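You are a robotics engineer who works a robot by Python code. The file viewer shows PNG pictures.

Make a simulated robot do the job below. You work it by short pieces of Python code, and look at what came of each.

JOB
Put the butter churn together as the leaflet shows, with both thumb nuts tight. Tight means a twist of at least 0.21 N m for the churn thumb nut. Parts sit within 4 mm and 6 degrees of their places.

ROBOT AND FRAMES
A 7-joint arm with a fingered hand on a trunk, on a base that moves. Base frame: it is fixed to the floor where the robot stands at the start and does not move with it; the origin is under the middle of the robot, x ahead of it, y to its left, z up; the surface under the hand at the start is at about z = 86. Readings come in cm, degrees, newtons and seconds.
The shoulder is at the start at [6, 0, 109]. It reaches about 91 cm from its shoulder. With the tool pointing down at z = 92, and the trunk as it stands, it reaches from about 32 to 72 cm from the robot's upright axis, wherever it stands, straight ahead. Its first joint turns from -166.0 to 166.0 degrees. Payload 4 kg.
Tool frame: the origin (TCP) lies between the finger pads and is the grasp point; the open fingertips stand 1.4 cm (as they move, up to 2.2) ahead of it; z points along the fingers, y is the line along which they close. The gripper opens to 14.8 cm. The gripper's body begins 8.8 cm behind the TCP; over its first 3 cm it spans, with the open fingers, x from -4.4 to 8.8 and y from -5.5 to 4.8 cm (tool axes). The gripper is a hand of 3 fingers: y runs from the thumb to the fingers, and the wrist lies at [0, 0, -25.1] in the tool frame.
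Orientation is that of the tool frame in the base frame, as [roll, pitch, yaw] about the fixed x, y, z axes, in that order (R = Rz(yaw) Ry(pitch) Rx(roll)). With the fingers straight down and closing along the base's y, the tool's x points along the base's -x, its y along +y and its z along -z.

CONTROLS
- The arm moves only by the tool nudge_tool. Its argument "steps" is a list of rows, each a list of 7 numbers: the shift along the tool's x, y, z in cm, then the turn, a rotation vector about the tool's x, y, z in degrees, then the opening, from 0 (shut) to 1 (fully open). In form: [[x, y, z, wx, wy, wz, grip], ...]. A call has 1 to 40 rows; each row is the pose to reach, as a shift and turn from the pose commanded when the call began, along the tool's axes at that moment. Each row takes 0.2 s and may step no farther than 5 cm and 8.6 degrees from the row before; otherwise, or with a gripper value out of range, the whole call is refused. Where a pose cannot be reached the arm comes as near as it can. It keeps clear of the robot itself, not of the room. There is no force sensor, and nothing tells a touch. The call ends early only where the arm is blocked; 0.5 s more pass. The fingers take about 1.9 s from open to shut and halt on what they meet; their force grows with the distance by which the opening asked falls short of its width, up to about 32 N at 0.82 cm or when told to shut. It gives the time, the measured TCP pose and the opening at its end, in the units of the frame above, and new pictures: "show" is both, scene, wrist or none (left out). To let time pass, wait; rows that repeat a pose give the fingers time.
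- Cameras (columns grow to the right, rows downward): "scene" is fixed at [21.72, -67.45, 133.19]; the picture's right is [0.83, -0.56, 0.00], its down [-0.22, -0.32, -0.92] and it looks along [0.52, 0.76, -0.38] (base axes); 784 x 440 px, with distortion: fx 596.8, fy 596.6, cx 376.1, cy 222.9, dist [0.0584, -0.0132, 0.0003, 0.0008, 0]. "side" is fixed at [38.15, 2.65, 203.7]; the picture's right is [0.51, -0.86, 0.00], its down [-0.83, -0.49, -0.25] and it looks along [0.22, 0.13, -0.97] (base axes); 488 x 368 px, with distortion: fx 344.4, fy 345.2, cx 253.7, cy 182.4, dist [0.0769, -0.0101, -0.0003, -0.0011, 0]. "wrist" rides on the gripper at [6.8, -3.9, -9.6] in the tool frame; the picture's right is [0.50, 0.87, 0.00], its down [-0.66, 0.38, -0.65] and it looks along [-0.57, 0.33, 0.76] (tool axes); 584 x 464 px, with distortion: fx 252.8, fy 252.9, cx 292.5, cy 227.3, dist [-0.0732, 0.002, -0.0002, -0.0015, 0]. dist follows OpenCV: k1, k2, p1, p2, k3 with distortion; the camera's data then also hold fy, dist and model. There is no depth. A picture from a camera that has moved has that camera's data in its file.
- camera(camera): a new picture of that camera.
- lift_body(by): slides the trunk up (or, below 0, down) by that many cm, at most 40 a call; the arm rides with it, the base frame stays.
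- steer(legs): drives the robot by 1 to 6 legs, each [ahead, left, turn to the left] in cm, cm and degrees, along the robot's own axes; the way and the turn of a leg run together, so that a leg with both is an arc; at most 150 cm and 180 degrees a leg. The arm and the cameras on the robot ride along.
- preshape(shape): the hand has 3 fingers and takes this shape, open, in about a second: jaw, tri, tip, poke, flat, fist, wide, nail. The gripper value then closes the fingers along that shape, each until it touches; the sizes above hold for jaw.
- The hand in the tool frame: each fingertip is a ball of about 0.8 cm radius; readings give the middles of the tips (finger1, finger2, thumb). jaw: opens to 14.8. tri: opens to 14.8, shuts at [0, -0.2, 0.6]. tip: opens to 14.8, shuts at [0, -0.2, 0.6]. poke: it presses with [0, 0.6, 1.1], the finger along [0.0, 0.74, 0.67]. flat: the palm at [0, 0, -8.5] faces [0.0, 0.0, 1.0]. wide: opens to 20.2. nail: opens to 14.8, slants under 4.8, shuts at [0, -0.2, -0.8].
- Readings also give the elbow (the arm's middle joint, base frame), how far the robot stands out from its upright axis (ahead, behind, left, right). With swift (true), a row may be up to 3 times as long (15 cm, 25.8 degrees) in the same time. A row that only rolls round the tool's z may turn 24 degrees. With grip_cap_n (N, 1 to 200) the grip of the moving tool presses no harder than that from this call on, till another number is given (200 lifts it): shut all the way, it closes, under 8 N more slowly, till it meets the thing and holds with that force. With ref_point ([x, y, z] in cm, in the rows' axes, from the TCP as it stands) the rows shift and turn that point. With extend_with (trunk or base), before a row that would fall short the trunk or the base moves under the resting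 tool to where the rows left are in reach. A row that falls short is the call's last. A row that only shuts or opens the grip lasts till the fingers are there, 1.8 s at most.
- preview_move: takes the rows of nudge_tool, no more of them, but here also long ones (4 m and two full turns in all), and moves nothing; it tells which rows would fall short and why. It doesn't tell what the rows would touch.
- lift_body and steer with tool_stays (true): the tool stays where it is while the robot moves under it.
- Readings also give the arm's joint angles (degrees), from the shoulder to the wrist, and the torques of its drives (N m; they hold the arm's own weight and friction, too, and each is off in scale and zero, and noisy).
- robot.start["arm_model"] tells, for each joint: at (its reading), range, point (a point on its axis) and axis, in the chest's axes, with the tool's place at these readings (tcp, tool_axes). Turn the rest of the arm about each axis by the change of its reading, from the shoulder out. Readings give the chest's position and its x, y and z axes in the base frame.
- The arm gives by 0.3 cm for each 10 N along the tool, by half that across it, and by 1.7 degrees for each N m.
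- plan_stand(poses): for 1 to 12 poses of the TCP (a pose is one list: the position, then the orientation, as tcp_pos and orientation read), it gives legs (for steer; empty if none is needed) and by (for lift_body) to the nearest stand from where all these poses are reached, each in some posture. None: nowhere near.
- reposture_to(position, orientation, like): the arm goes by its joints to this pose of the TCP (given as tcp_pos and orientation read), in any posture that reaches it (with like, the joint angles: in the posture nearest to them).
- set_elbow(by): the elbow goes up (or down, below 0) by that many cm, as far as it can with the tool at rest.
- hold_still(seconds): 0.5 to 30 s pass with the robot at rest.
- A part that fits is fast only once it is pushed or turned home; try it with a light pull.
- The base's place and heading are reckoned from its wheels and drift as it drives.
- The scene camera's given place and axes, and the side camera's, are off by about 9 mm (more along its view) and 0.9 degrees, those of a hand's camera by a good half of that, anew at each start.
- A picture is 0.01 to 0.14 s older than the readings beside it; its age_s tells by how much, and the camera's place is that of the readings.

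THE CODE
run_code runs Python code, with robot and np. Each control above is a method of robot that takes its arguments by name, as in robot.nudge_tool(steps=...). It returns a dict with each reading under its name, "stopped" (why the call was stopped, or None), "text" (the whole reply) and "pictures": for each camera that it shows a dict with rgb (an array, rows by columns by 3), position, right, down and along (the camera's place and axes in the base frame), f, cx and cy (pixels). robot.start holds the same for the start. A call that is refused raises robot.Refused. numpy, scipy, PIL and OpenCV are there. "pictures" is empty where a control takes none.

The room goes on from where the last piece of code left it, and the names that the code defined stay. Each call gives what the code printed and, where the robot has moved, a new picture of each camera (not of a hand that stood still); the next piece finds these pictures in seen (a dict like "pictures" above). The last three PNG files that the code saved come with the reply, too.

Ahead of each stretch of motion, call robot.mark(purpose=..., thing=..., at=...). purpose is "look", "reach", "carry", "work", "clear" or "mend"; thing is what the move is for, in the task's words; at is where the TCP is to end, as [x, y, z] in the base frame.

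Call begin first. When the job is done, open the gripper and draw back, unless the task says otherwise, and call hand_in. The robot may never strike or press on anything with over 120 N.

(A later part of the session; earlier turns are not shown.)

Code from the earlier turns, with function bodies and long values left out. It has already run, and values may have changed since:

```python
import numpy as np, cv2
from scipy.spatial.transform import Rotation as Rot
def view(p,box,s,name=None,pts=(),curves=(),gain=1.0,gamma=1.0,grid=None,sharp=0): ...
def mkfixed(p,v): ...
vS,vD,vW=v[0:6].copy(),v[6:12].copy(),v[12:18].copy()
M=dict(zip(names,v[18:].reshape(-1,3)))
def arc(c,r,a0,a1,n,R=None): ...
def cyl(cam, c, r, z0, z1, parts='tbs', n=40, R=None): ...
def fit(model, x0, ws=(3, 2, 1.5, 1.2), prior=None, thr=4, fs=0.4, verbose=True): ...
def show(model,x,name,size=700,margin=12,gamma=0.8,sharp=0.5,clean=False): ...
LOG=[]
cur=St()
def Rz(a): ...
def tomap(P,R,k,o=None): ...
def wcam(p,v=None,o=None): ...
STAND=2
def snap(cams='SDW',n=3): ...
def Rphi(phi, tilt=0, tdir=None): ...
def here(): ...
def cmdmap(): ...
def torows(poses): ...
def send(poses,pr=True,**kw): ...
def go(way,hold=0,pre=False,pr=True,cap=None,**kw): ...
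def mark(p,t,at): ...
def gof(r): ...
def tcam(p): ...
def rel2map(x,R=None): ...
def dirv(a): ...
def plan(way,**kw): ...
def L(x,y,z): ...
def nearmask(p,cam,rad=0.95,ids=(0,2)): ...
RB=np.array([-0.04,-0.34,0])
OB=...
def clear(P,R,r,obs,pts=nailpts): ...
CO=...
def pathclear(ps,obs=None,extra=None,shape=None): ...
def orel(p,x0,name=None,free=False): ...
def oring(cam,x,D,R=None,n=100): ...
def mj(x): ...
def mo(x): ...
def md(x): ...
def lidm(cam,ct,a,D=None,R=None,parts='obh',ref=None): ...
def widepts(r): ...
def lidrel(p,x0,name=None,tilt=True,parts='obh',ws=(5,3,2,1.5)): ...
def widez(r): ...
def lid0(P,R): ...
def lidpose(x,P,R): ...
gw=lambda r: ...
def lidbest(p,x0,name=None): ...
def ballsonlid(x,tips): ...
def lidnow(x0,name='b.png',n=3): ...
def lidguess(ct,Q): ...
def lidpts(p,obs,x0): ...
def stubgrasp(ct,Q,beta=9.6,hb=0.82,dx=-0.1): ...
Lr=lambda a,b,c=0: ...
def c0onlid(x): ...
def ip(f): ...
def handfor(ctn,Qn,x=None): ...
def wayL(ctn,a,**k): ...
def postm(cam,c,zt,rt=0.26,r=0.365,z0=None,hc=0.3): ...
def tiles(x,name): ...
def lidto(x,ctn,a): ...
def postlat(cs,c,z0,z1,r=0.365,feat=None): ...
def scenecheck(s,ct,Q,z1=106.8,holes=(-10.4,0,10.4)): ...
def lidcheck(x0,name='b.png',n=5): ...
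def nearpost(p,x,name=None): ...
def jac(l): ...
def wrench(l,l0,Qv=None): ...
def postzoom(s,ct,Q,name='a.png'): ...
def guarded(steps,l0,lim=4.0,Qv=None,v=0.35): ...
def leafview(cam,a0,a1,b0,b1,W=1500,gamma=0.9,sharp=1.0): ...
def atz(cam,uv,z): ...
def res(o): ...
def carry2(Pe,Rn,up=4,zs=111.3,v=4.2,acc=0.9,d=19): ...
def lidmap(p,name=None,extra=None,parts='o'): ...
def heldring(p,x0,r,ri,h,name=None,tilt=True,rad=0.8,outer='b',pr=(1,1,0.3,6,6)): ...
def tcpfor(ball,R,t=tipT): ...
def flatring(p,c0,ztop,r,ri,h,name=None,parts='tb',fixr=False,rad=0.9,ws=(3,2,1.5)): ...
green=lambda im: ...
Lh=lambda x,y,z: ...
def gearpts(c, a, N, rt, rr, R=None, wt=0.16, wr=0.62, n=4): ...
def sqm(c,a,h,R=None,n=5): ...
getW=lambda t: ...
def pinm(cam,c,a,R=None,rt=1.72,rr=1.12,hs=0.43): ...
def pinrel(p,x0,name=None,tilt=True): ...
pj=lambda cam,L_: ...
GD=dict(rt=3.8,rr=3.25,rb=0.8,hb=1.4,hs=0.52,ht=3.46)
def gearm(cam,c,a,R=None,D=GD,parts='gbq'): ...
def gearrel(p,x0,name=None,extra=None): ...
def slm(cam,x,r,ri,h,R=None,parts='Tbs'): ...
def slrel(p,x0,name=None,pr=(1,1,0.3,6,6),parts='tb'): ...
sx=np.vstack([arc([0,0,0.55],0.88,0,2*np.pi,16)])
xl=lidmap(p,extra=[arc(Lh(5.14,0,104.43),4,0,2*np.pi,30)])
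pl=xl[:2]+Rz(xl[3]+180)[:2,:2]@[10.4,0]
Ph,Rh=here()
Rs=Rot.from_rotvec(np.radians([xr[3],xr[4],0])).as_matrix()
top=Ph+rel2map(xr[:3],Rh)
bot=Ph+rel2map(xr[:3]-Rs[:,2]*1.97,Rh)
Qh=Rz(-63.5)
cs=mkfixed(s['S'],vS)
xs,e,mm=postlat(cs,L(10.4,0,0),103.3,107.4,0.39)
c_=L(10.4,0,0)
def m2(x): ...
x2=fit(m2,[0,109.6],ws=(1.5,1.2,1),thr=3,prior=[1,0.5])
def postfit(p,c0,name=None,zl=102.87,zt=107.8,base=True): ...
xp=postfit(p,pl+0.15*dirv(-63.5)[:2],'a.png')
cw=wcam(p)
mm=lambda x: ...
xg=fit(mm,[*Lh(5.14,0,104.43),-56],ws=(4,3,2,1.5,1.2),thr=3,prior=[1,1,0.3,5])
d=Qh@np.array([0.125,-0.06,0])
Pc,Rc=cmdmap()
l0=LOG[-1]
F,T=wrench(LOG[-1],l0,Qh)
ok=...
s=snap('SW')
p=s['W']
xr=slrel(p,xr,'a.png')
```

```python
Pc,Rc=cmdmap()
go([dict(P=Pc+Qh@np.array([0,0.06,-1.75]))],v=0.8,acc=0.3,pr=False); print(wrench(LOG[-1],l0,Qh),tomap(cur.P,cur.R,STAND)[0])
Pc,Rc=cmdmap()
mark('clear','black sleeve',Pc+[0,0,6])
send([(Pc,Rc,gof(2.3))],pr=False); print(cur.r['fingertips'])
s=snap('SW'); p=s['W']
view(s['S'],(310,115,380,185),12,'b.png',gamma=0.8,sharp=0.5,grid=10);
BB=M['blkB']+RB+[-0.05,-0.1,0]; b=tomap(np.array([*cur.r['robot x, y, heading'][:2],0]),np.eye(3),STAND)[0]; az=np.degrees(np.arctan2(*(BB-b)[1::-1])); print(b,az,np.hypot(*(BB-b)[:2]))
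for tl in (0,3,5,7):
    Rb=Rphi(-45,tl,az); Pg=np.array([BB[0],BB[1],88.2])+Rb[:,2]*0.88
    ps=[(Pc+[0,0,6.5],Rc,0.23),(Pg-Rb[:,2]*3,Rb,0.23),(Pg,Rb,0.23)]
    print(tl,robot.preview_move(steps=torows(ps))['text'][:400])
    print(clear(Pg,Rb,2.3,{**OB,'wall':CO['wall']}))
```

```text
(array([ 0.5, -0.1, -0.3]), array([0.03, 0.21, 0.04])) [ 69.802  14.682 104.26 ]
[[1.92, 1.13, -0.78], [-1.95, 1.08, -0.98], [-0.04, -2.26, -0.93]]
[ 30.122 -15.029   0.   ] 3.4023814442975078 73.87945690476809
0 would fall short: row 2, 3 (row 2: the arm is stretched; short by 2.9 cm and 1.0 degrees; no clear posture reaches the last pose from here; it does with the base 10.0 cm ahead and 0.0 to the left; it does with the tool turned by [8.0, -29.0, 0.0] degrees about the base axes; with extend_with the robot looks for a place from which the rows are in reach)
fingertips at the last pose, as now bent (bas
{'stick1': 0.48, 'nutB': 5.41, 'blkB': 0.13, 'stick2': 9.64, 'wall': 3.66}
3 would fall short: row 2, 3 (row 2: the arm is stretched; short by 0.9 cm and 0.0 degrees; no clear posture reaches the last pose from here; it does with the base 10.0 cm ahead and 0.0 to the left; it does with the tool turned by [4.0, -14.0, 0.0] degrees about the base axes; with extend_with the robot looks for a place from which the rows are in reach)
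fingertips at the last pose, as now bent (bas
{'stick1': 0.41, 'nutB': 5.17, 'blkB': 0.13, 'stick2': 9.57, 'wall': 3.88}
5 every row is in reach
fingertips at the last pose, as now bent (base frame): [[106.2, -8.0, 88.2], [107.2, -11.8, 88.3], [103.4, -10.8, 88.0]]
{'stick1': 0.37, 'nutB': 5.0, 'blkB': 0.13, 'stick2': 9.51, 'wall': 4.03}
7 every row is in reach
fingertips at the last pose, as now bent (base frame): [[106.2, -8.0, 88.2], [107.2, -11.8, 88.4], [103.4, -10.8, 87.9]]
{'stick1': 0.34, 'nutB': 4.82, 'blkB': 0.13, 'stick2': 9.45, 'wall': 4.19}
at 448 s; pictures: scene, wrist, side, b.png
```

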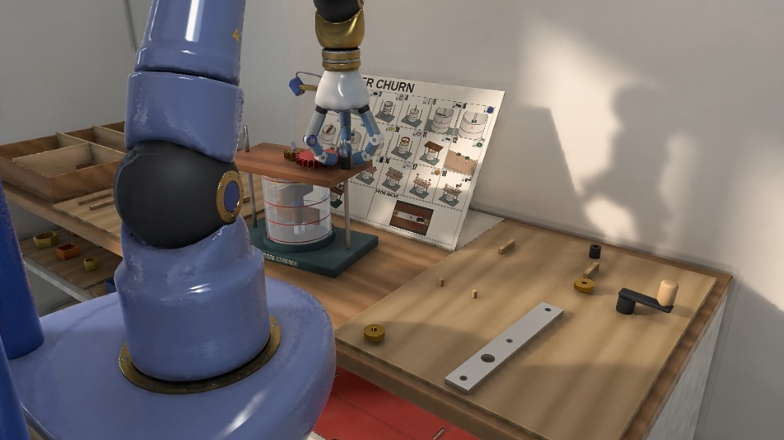

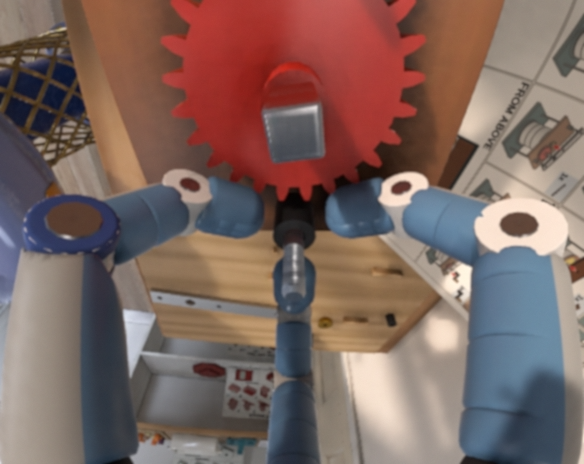

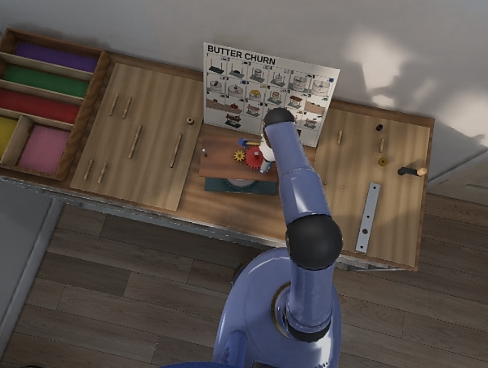

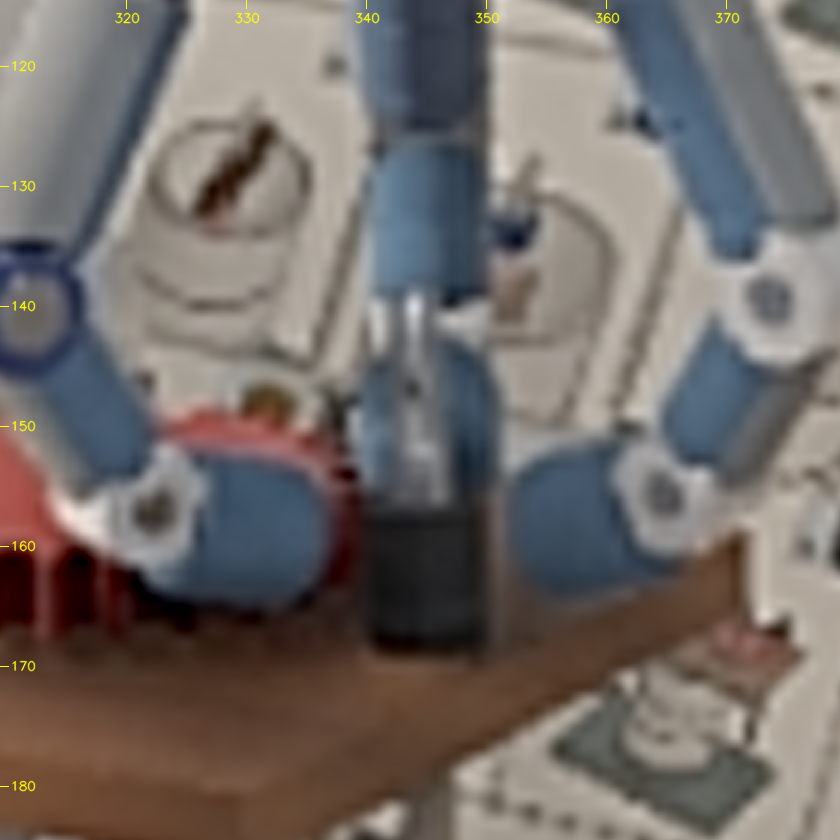

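```python
Pc,Rc=cmdmap()
Rb=Rphi(-58,7,az); Pg=np.array([BB[0],BB[1],88.2])+Rb[:,2]*0.88
Ph_=Pg+[0,0,2.9]; e=Ph_[:2]-Pc[:2]; e/=np.linalg.norm(e)
way=[dict(P=Pc+[0,0,5.6],b=1.6),dict(P=np.array([*(Pc[:2]+e*11),109.8]),b=6),dict(P=Ph_+[-1.0,0,5],R=Rb,g=gof(2.5),b=4),dict(P=Ph_)]
ps=plan(way,v=4.2,acc=0.9)
pcl=pathclear(ps,{**CO,**OB},shape='nail'); print(len(ps),pcl, clear(Pg,Rb,2.3,{**OB,'wall':CO['wall']}))
pv=robot.preview_move(steps=torows(ps))['text']; print(pv[:300])
if min(v[0] for k,v in pcl.items() if k!='gear')>0.5 and 'every row' in pv:
    mark('reach','black sleeve',Pg); send(ps)
    s=snap(); p=s['W']
```

```text
17 {'postL': (11.0, 0), 'postR': (0.76, 1), 'shaft': (5.97, 0), 'jar': (3.83, 0), 'leaf': (5.31, 9), 'wall': (2.87, 16), 'gear': (0.18, 0), 'stick1': (2.41, 16), 'nutB': (6.44, 16), 'blkB': (1.5, 16), 'stick2': (9.98, 16)} {'stick1': 1.12, 'nutB': 5.55, 'blkB': 0.15, 'stick2': 10.32, 'wall': 3.12}
every row is in reach
fingertips at the last pose, as now bent (base frame): [[106.6, -8.1, 91.2], [106.8, -12.1, 91.2], [103.3, -10.3, 90.8]]
t 452.2 map [103.92 -10.7   90.13] phi -58.2 meas-cmd [-0.06 -0.07 -0.1 ] [-0.17 -0.01 -0.04] w 3.36 g 0.230 
  q [13.4, 73.9, -4.0, 31.7, 4.2, 67.4, -1.0] tq [-0.41, -21.68, -0.19, -6.64, 0.02, -0.23, -0.03] chest z 114.32 
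  tips [[2.25, 1.16, -0.75], [-2.21, 1.16, -0.8], [0.07, -2.49, -0.73]]
at 452 s; pictures: scene, wrist, side
```

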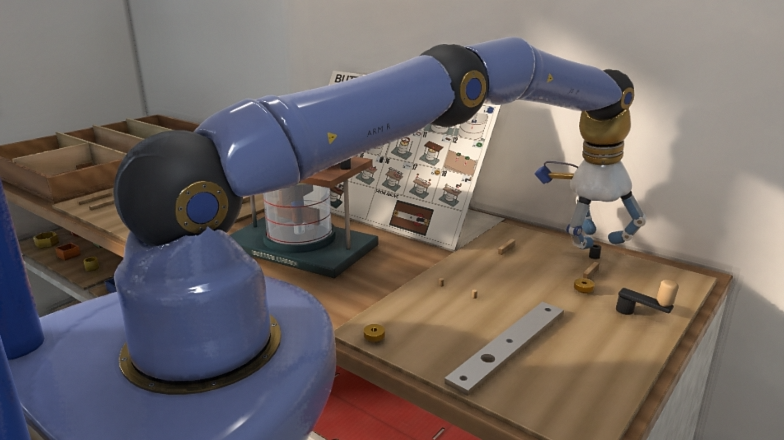

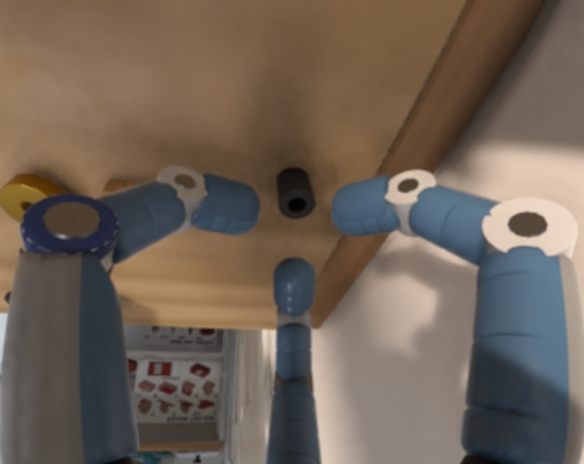

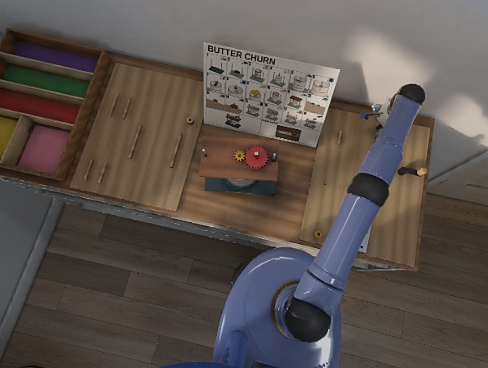

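```python
cw=wcam(p); nearmask(p,tcam(p),0.9)
c0=atz(cw,(297,204),88.76); print(c0,here()[0])
mm=lambda x:slm(cw,[x[0],x[1],x[2]],0.877,0.424,1.97,parts='tbs')
x=fit(mm,[c0[0],c0[1],88.76],ws=(3,2,1.5,1.2),thr=2,prior=[1,1,0.3])
show(mm,x,'a.png',600,margin=10,clean=True,gamma=0.5); xs_=x
```

```text
[104.183 -10.691  88.76 ] [103.907 -10.779  90.319]
fit [104.152 -10.68   88.824] sd [0.015 0.017 0.029] med 0.15 n 96 / 100
at 452 s; pictures: a.png
```

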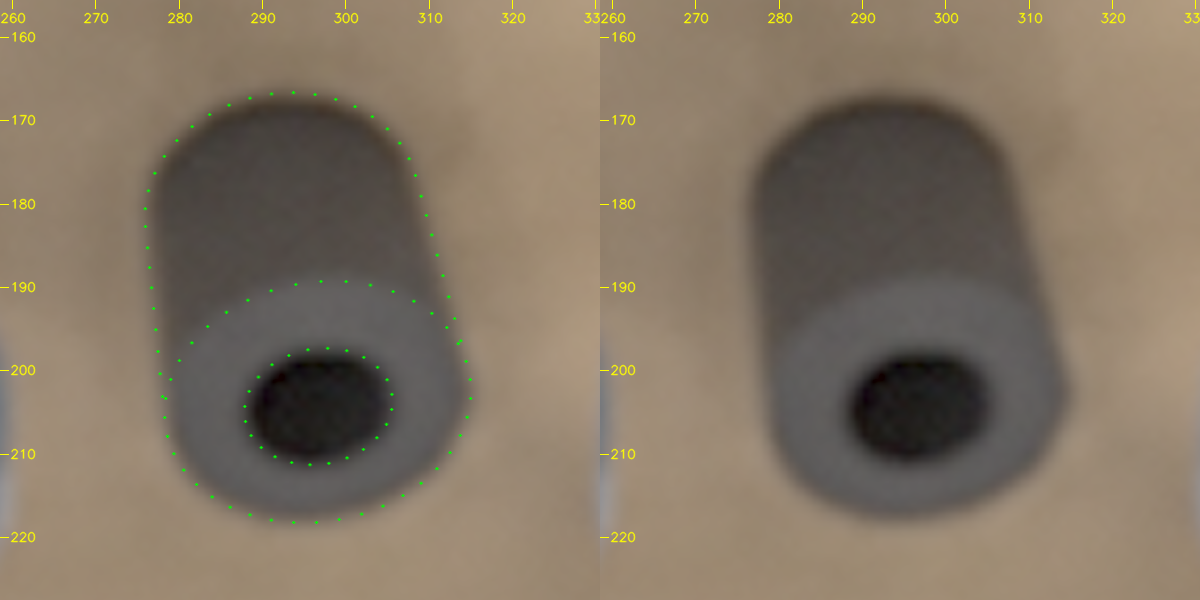

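```python
Ph=here()[0]; Pc,Rc=cmdmap()
tgt=np.array([xs_[0],xs_[1],88.22])+Rb[:,2]*0.88+(Pc-Ph)*[1,1,0]+rel2map([0.03,0.06,0])
print(tgt,Pc)
go([dict(P=np.array([tgt[0],tgt[1],89.3]),b=0.6),dict(P=tgt,g=gof(2.1))],v=1.6,acc=0.5,pr=False)
Pc,Rc=cmdmap()
send([(Pc,Rc,0)]*4,grip_cap_n=7)
s=snap('W'); p=s['W']
tp=np.array(cur.r['fingertips']); print(np.hypot(tp[:,0],tp[:,1]))
Ph,Rh=here(); up=(Rh@Rphi(0).T).T@[0,0,1]; print('up in hand',up,np.degrees([-up[1],up[0]]))
xr0=slrel(p,[-0.05+0.6*up[0],-0.05+0.6*up[1],1.45,*np.degrees([-up[1],up[0]])],'a.png')
```

```text
[104.397 -10.526  87.355] [103.979 -10.638  90.227]
t 454.9 map [104.31 -10.6   87.45] phi -58.2 meas-cmd [-0.09 -0.07  0.1 ] [-0.17 -0.11 -0.04] w 1.49 g 0.000 
  q [13.5, 79.2, -3.9, 25.9, 4.2, 67.8, -0.6] tq [-0.25, -21.51, -0.13, -6.89, 0.0, -0.15, -0.03] chest z 114.32 
  tips [[1.19, 0.77, -0.94], [-1.21, 0.71, -0.85], [-0.02, -1.64, -0.94]]
[1.417 1.403 1.64 ]
up in hand [0.06  0.108 0.992] [-6.16   3.432]
fit [-0.116 -0.074  1.59  -2.452  1.088] sd [0.021 0.004 0.021 0.458 0.302] med 0.14 n 73 / 84
at 455 s; pictures: scene, wrist, side, a.png
```

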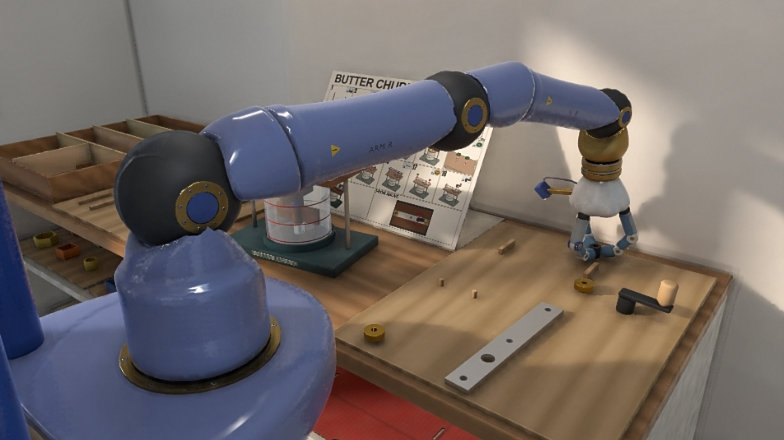

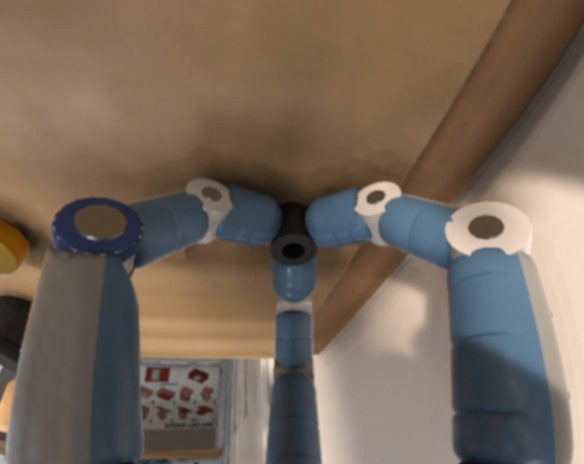

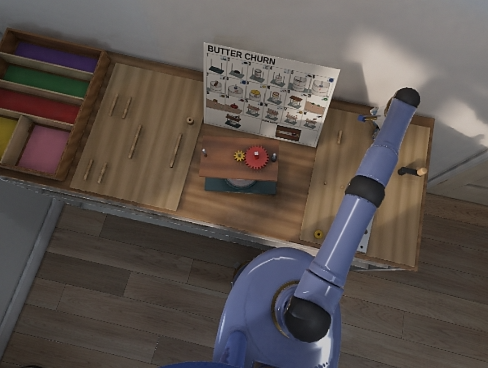

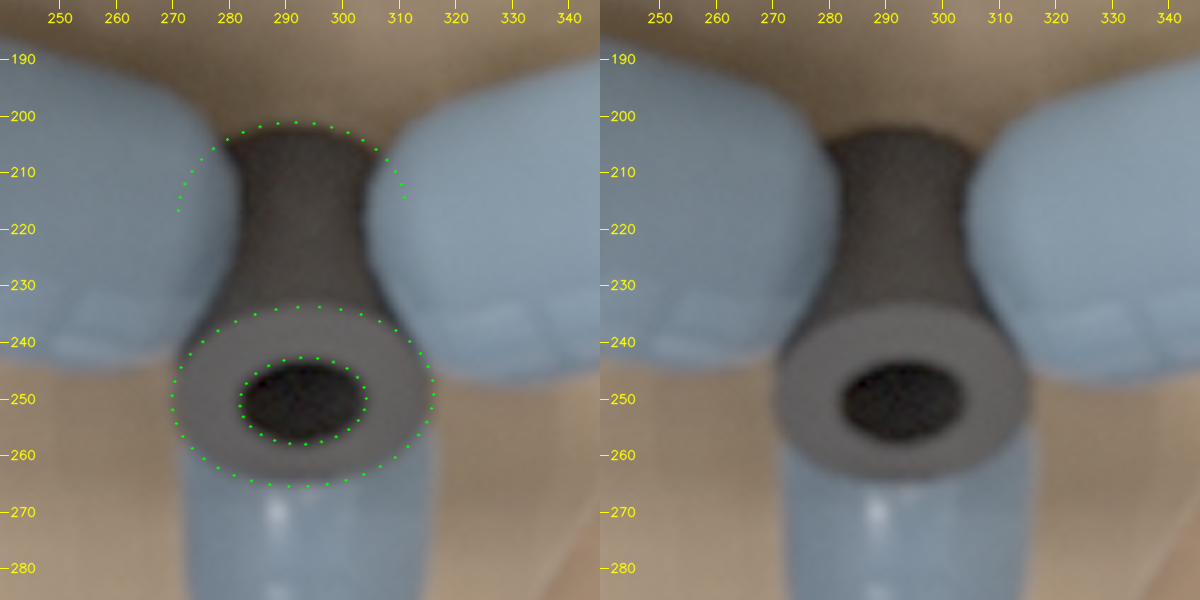

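```python
def holdR(phi,tx,ty):
    # hand orientation that stands a held part (tilt tx,ty in the hand frame) upright
    Rs=Rot.from_rotvec(np.radians([tx,ty,0])).as_matrix(); return Rz(phi)@Rs.T@Rphi(0)
Rn=holdR(-58,-1.5,1.3); PLh=Lh(-10.4,0,0)
Pe=np.array([PLh[0],PLh[1],110.2])-rel2map([-0.1,-0.03,0],Rn)+[0.05,0.05,0]
Pc,Rc=cmdmap(); e=Pc[:2]-Pe[:2]; e/=np.linalg.norm(e)
way=[dict(P=Pc+[0,0,1.0],v=0.9,b=0.01),dict(P=Pc+[-1.5,0,6.5],b=4),dict(P=np.array([*(Pe[:2]+e*32+[-4,-3]),111.0]),R=Rn,b=12),dict(P=np.array([*(Pe[:2]+e*5),111.0]),b=3),dict(P=Pe)]
ps=plan(way,v=4.4,acc=0.9)
pcl=pathclear([(P,R,gof(1.5)) for P,R,g in ps],CO,extra=sx,shape='nail'); print(len(ps),pcl)
pv=robot.preview_move(steps=torows(ps))['text']; print(pv[:200])
if min(v[0] for v in pcl.values())>0.6 and 'every row' in pv:
    mark('carry','black sleeve',[Pe[0],Pe[1],103.4]); send(ps)
    s=snap(); p=s['W']
    xr=slrel(p,xr0,'a.png')
    view(s['S'],(210,85,290,165),11,'b.png',gamma=0.8,sharp=0.5,grid=10);
```

```text
22 {'postL': (1.78, 21), 'postR': (3.1, 14), 'shaft': (4.22, 17), 'jar': (8.23, 19), 'leaf': (5.75, 7), 'wall': (2.81, 0), 'gear': (3.01, 16)}
every row is in reach
fingertips at the last pose, as now bent (base frame): [[62.8, 34.9, 111.1], [62.9, 32.5, 111.1], [60.5, 33.6, 111.0]]
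t 459.7 map [ 60.54  33.37 110.18] phi -58.1 meas-cmd [-0.02  0.07 -0.02] [-0.12 -0.06 -0.12] w 1.48 g 0.000 
  q [-44.5, 31.6, 2.4, 75.2, -3.4, 72.7, 62.3] tq [0.19, -15.69, 0.37, -6.48, 0.08, -0.12, -0.06] chest z 114.3 
  tips [[1.12, 0.6, -0.93], [-1.19, 0.65, -0.83], [-0.02, -1.64, -0.94]]
fit [-0.097 -0.079  1.578 -1.512  2.172] sd [0.025 0.006 0.024 0.462 0.407] med 0.18 n 67 / 84
at 460 s; pictures: scene, wrist, side, a.png, b.png
```

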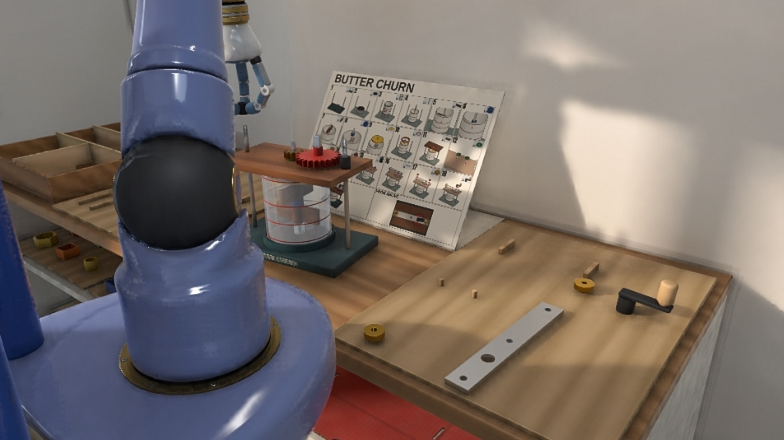

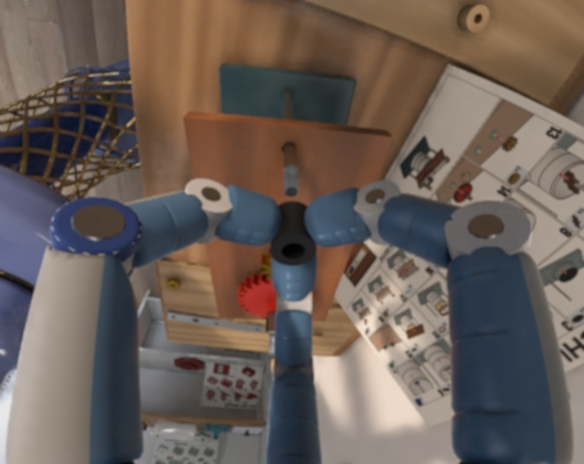

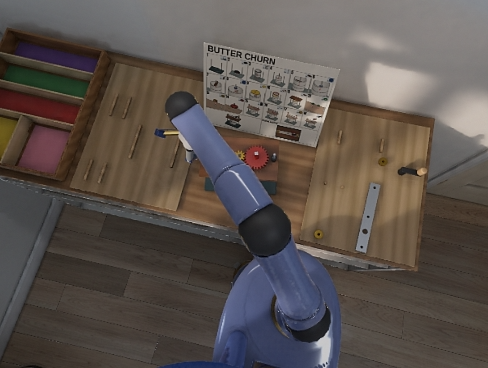

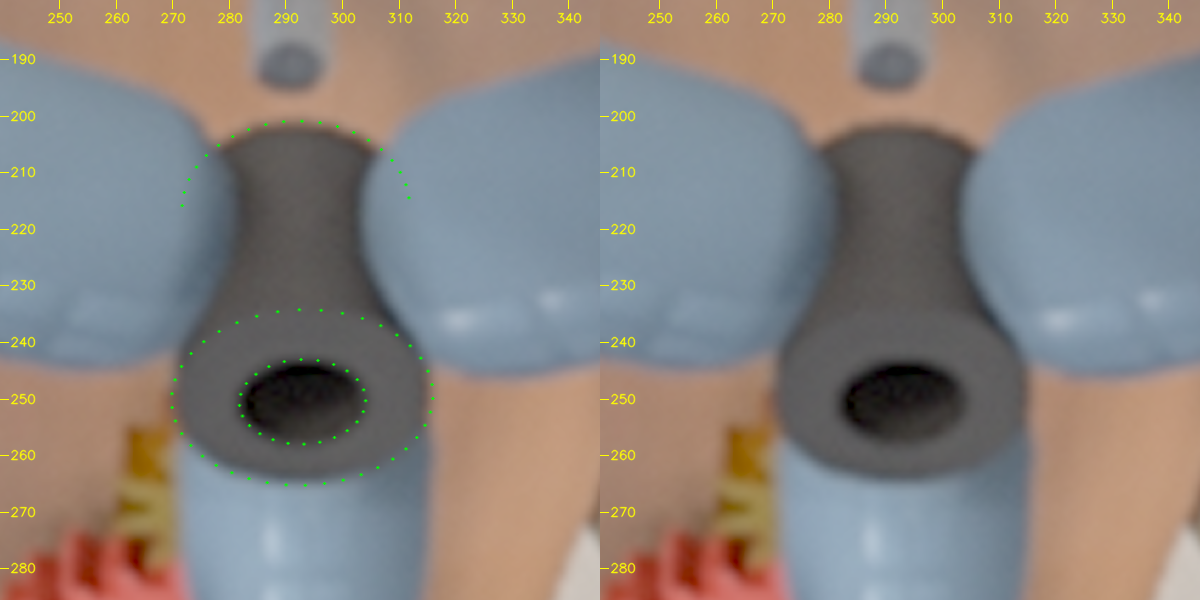

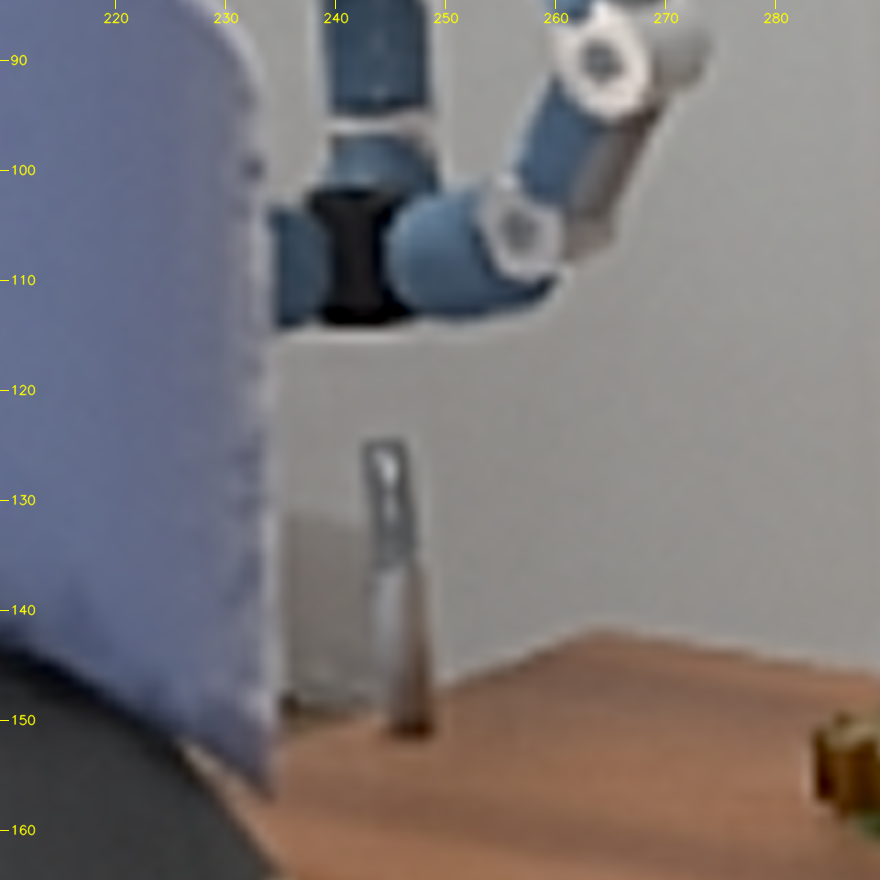

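```python
xl=lidmap(p,'c.png')
pl=xl[:2]+Rz(xl[3]+180)[:2,:2]@[-10.4,0]
xp=postfit(p,pl,'a.png')
Ph,Rh=here(); Rs=Rot.from_rotvec(np.radians([xr[3],xr[4],0])).as_matrix()
top=Ph+rel2map(xr[:3],Rh); bot=Ph+rel2map(xr[:3]-Rs[:,2]*1.97,Rh)
Qh=Rz(-58)
print('post(lid)',pl,'post',xp,'top',top,'bot',bot,'\n d bot',Qh.T@np.r_[xp[:2]-bot[:2],0],'d top',Qh.T@np.r_[xp[:2]-top[:2],0])
cs=mkfixed(s['S'],vS); s['S'].pop('mask',None)
xs,e,mm=postlat(cs,L(-10.4,0,0),103.3,107.4,0.39); print('post lat',xs,e,Qh.T@e)
c_=L(-10.4,0,0)
def m2(x): return [(cs,k) for k in cyl(cs,c_+e*x[0],0.877,x[1],x[1]+1.97,'bT',30)]
x2=fit(m2,[0,109.7],ws=(1.5,1.2,1),thr=3,prior=[1,0.5]); show(m2,x2,'b.png',500,margin=8,clean=True)
```

```text
fit [ 65.039  24.173 102.846 116.532] sd [0.008 0.011 0.015 0.05 ] med 0.12 n 92 / 148
fit [ 60.388  33.545   0.242 105.815] sd [0.016 0.022 0.022 0.057] med 0.36 n 58 / 64
post(lid) [60.393 33.478] post [ 60.388  33.545   0.242 105.815] top [ 60.411  33.494 111.763] bot [ 60.397  33.517 109.793] 
 d bot [-0.029  0.007  0.   ] d top [-0.055  0.007  0.   ]
post lat [-0.031  0.384] [ 0.933 -0.36   0.   ] [0.8 0.6 0. ]
fit [ -0.039 109.768] sd [0.043 0.019] med 0.11 n 27 / 30
at 460 s; pictures: c.png, a.png, b.png
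```

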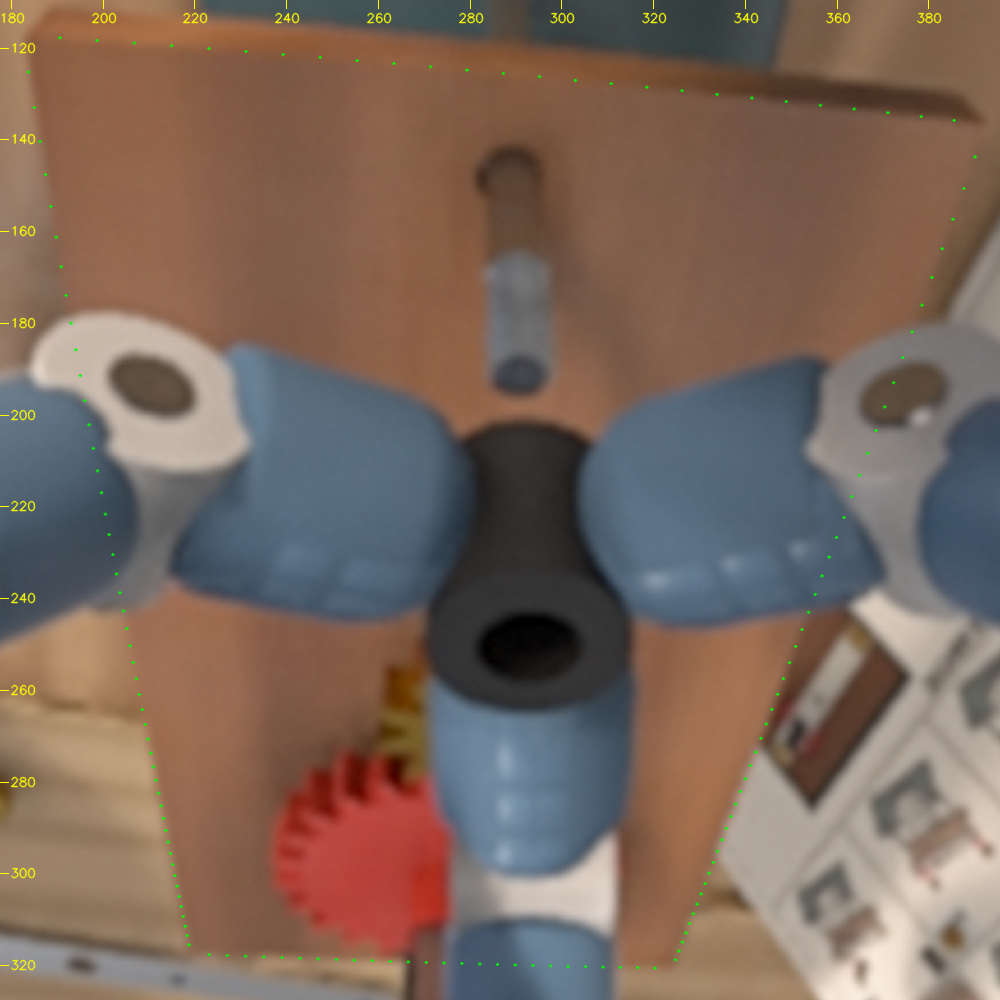

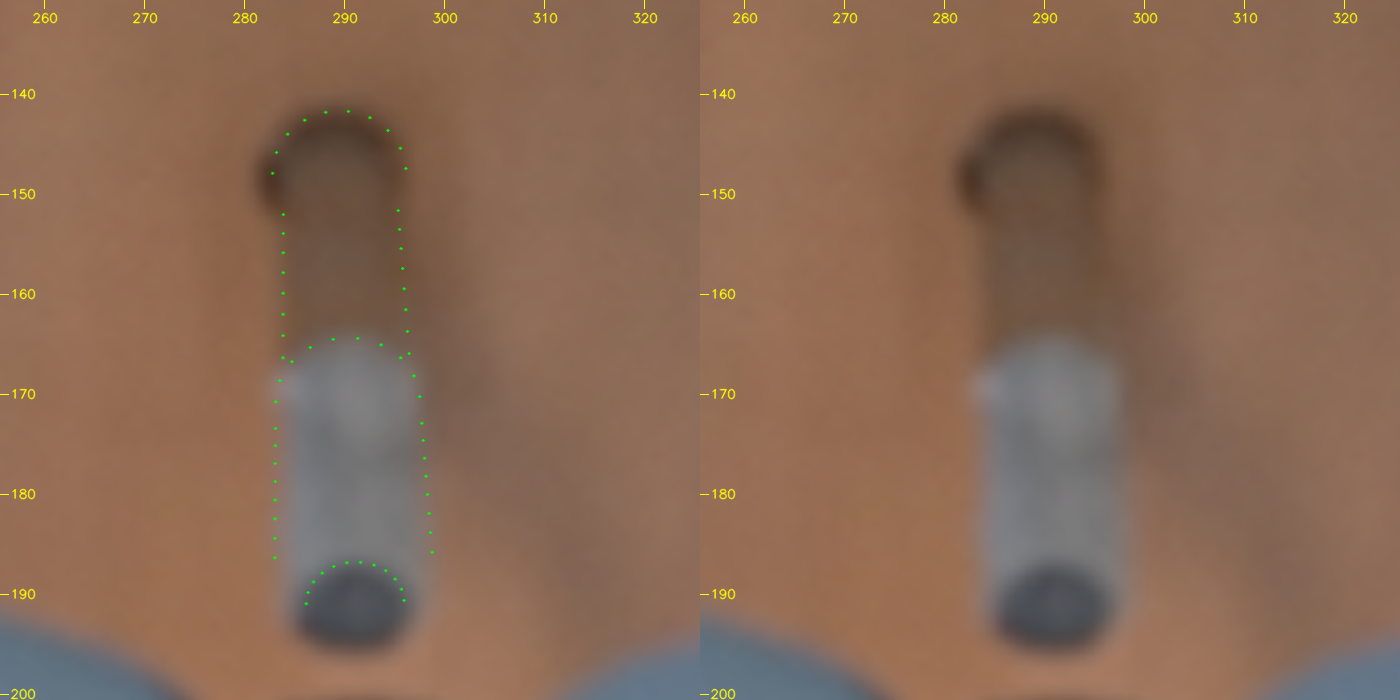

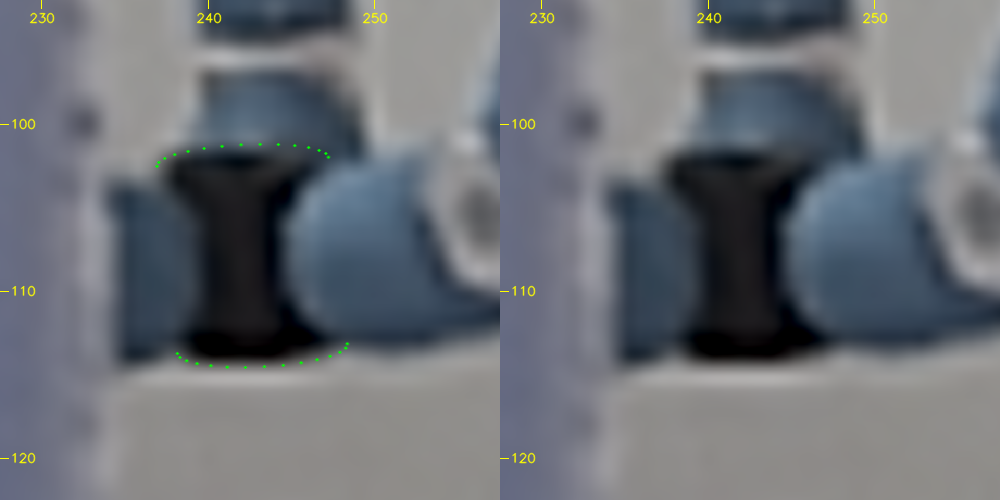

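```python
d=Qh@np.array([-0.02,0.01,0]); Pc,Rc=cmdmap(); l0=LOG[-1]
go([dict(P=Pc+d-[0,0,2.55])],v=0.7,acc=0.25,pr=False)
F,T=wrench(LOG[-1],l0,Qh); print(F,T,tomap(cur.P,cur.R,STAND)[0])
ok=F[2]<3
if ok: ok=guarded([1.85,2.4],l0,lim=3,Qv=Qh,v=0.7)
s=snap('SW'); p=s['W']
xr=slrel(p,xr,'a.png')
view(s['S'],(210,95,290,175),11,'b.png',gamma=0.8,sharp=0.5,grid=10);
```

```text
[0.5 0.2 0.1] [-0.09  0.15  0.03] [ 60.497  33.48  107.61 ]
z 105.86 lag 0.06 [0.8 0.4 0.6] [-0.07  0.19  0.04]
z 103.20 lag -0.20 [0.2 2.5 0.3] [-0.29  0.03  0.01]
fit [-0.059 -0.086  1.576 -2.311  2.958] sd [0.058 0.012 0.041 0.852 1.444] med 0.19 n 43 / 84
at 463 s; pictures: scene, wrist, side, a.png, b.png
```

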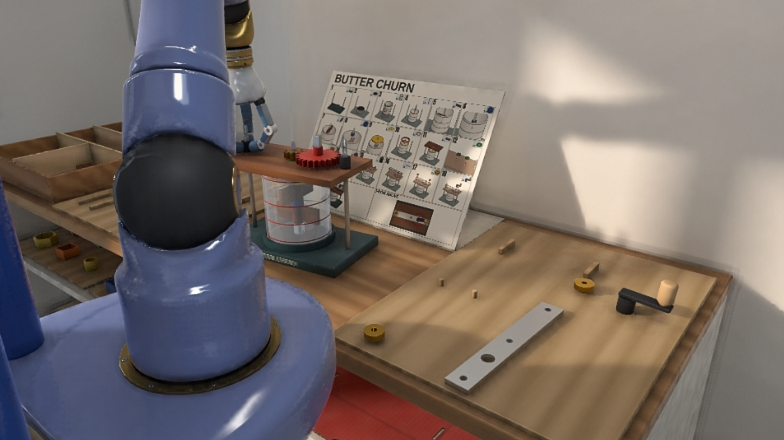

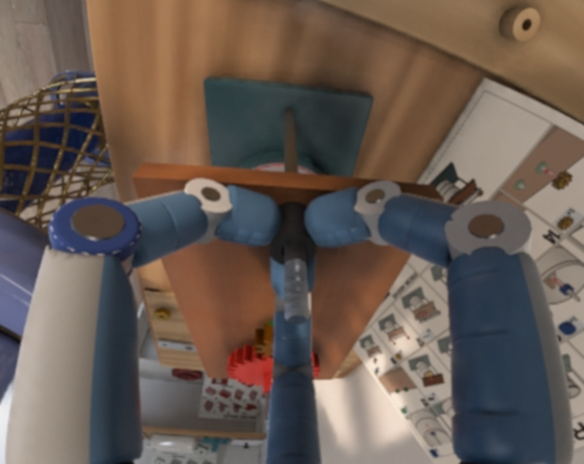

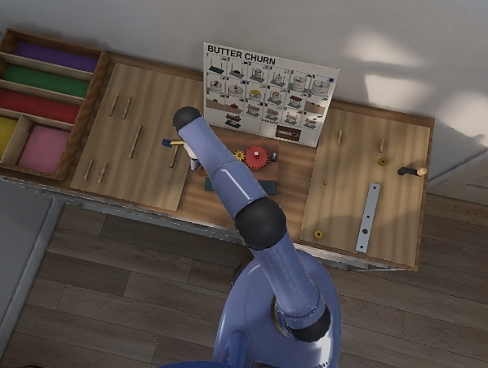

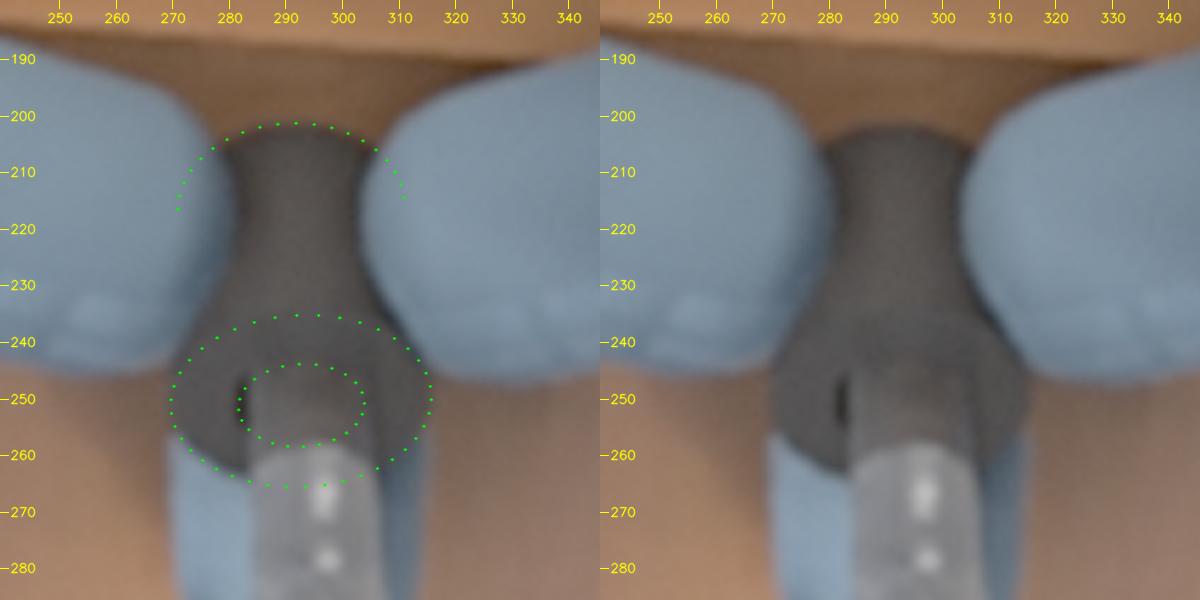

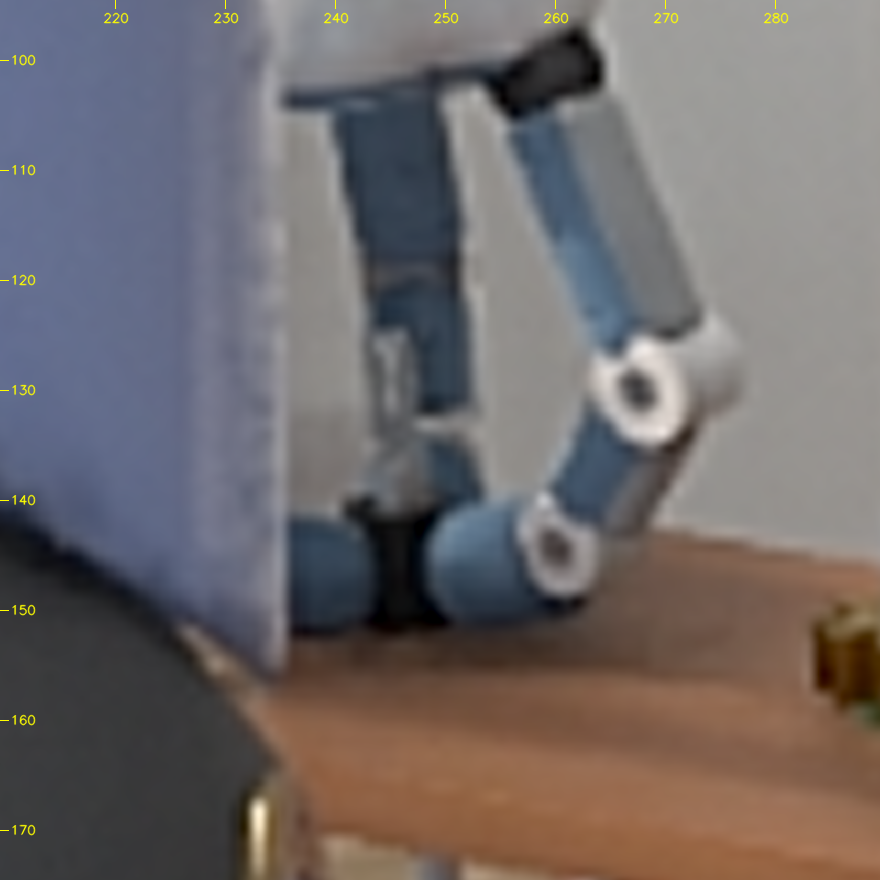

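```python
rows=[]
for l in LOG:
    if l.get('shape')=='nail':
        t=np.array(l['fingertips']); rows.append((l['clock'],l['width'],*np.hypot(t[:,0],t[:,1]).round(2),*t[:,2]))
rows=np.array(rows); rows=rows[np.argsort(rows[:,1])]
np.set_printoptions(linewidth=200,suppress=True)
print(rows[rows[:,1]>3.2])
print(robot.start['text'][:3000])
```

```text
[[209.     3.21   2.38   2.42   2.44  -0.79  -0.88  -0.8 ]
 [207.2    3.22   2.38   2.42   2.44  -0.79  -0.88  -0.8 ]
 [370.     3.24   2.41   2.44   2.41  -0.77  -0.89  -0.76]
 [380.7    3.27   2.42   2.44   2.47  -0.76  -0.8   -0.82]
 [437.3    3.3    2.51   2.56   2.43  -0.81  -0.8   -0.84]
 [452.2    3.36   2.53   2.5    2.49  -0.75  -0.8   -0.73]
 [392.4    3.53   2.54   2.56   2.59  -0.72  -0.82  -0.76]
 [391.8    3.53   2.54   2.56   2.59  -0.72  -0.82  -0.76]
 [392.9    3.55   2.54   2.59   2.59  -0.72  -0.84  -0.76]
 [433.6    3.56   2.6    2.46   2.55  -0.95  -0.89  -0.85]
 [390.5    3.59   2.38   2.27   2.94  -0.94  -0.88  -0.59]
 [179.7    3.59   2.58   2.55   2.59  -0.78  -0.82  -0.87]
 [179.2    3.62   2.58   2.55   2.59  -0.78  -0.82  -0.87]
 [422.5    3.74   2.6    2.69   2.64  -0.8   -0.88  -0.84]
 [407.1    4.19   3.01   2.97   2.9   -0.85  -0.82  -0.71]
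 [408.2    4.19   3.01   2.97   2.9   -0.85  -0.82  -0.71]
 [418.6    4.68   3.02   2.92   2.96  -0.84  -0.79  -0.87]
 [196.5    4.69   3.11   3.13   3.03  -0.72  -0.77  -0.82]
 [111.7    5.25   3.49   3.43   3.56  -0.55  -0.55  -0.52]
 [113.5    5.27   3.49   3.53   3.56  -0.55  -0.33  -0.52]
 [114.5    5.38   3.49   3.55   3.56  -0.55  -0.4   -0.52]
 [ 49.1    7.62   4.64   4.56   4.64   0.56   0.62   0.63]
 [ 54.1    8.82   5.52   5.69   4.89   0.63   0.58   0.51]
 [ 14.1    9.11   4.77   5.17   5.59   0.54   0.55   0.52]
 [386.4    9.3    5.47   5.43   5.54   0.54   0.6    0.62]
 [384.8    9.32   5.47   5.43   5.54   0.54   0.6    0.62]
 [385.9    9.33   5.47   5.43   5.54   0.54   0.6    0.62]
 [ 57.3    9.35   5.48   5.45   5.47   0.57   0.63   0.66]
 [ 56.2    9.35   5.48   5.45   5.47   0.57   0.63   0.66]
 [387.     9.35   5.47   5.43   5.54   0.54   0.6    0.62]
 [388.6    9.39   5.47   5.35   5.54   0.54   0.62   0.62]
 [ 53.     9.53   5.67   5.77   5.35   0.55   0.58   0.62]
 [ 22.7    9.56   5.35   5.64   5.69   0.67   0.61   0.57]
 [ 50.2    9.94   5.92   5.73   5.88   0.58   0.66   0.62]
 [ 46.7   10.1    5.9    5.83   5.83   0.61   0.5    0.57]
 [ 51.7   10.1    5.91   5.95   5.88   0.59   0.42   0.62]
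 [ 45.8   10.1    5.9    5.83   5.83   0.61   0.5    0.57]
 [ 29.9   10.58   6.22   6.38   6.3    0.5    0.6    0.55]
 [131.    10.89   6.     6.43   6.42   0.6    0.54   0.61]
 [130.5   10.9    6.     6.43   6.42   0.6    0.54   0.61]
 [129.2   10.9    6.     6.43   6.42   0.6    0.54   0.61]
 [123.6   10.91   6.16   6.43   6.42   0.52   0.56   0.61]
 [122.4   10.97   6.16   6.47   6.42   0.52   0.63   0.61]
 [ 21.4   11.35   6.62   6.46   6.53   0.43   0.59   0.55]
 [ 12.8   11.68   6.53   6.48   6.62   0.55   0.64   0.67]
 [ 63.4   11.77   6.66   6.69   6.67   0.59   0.64   0.59]
 [ 75.1   12.05   6.96   6.98   7.09   0.51   0.51   0.63]
 [ 78.    12.33   6.99   7.06   7.09   0.58   0.59   0.63]
 [ 11.7   12.39   7.13   7.1    7.23   0.61   0.68   0.68]
 [ 12.1   12.5    7.04   7.02   7.05   0.64   0.61   0.61]
 [107.7   12.73   7.22   7.15   6.51   0.68   0.56   0.71]
 [ 88.4   12.73   7.21   7.15   6.51   0.64   0.56   0.71]
 [ 90.5   12.73   7.22   7.15   6.51   0.68   0.56   0.71]
 [101.1   12.73   7.22   7.15   6.51   0.68   0.56   0.71]
 [105.4   12.73   7.22   7.15   6.51   0.68   0.56   0.71]
 [ 97.2   12.73   7.22   7.15   6.51   0.68   0.56   0.71]
 [ 19.    12.83   7.15   7.22   7.28   0.59   0.62   0.61]
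 [ 20.1   12.83   7.26   7.22   7.28   0.57   0.62   0.61]
 [120.4   13.1    7.43   7.55   7.44   0.64   0.54   0.61]
 [ 72.7   13.2    7.24   7.23   6.87   0.58   0.68   0.83]
 [ 10.2   13.63   7.57   7.55   7.57   0.62   0.53   0.57]
 [ 83.2   13.73   7.77   7.77   7.66   0.54   0.57   0.63]
 [ 82.8   13.73   7.77   7.77   7.66   0.54   0.57   0.63]
 [176.1   13.9    7.36   7.57   7.53   0.85   0.76   0.88]
 [108.9   14.05   7.99   7.88   7.84   0.61   0.57   0.56]
 [ 81.2   14.16   7.88   7.89   7.92   0.61   0.59   0.62]
 [ 66.9   14.3    8.02   8.     8.05   0.65   0.62   0.6 ]
 [ 66.1   14.3    8.02   8.     8.05   0.65   0.62   0.6 ]
 [ 42.8   14.39   8.25   8.15   8.21   0.6    0.54   0.58]
 [361.1   14.73   8.31   8.12   8.2    0.65   0.66   0.69]
 [364.4   14.73   8.31   8.12   8.2    0.65   0.66   0.69]
 [119.    14.77   8.35   8.16   8.27   0.62   0.55   0.64]
 [  6.8   14.79   8.22   8.19   8.27   0.64   0.64   0.59]]
clock: 0.0
tcp_pos: [46.16, 7.63, 119.04]
orientation: [179.9, 0.1, 179.9]
width: 14.79
shape: jaw
fingertips: [[7.14, 4.07, 0.64], [-7.07, 4.13, 0.64], [-0.02, -8.27, 0.59]]
joint angles: [16.6, 9.4, 32.0, 84.2, -4.9, 87.8, -74.8]
joint torques: [-0.28, -8.86, 0.77, -6.85, -0.02, -0.02, 0.0]
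elbow: [14.59, -0.73, 141.69]
trunk travel left (down, up): [-52.5, 6.5]
robot x, y, heading: [0.09, -0.32, -0.2]
stands out: [54.4, 28.5, 33.5, 26.1]
chest position: [-0.04, 0.05, 108.9]
chest axes: [[1.0, 0.0, 0.0], [0.0, 1.0, -0.0001], [0.0, 0.0001, 1.0]]
at 463 s; pictures: none, as the robot has not moved
```

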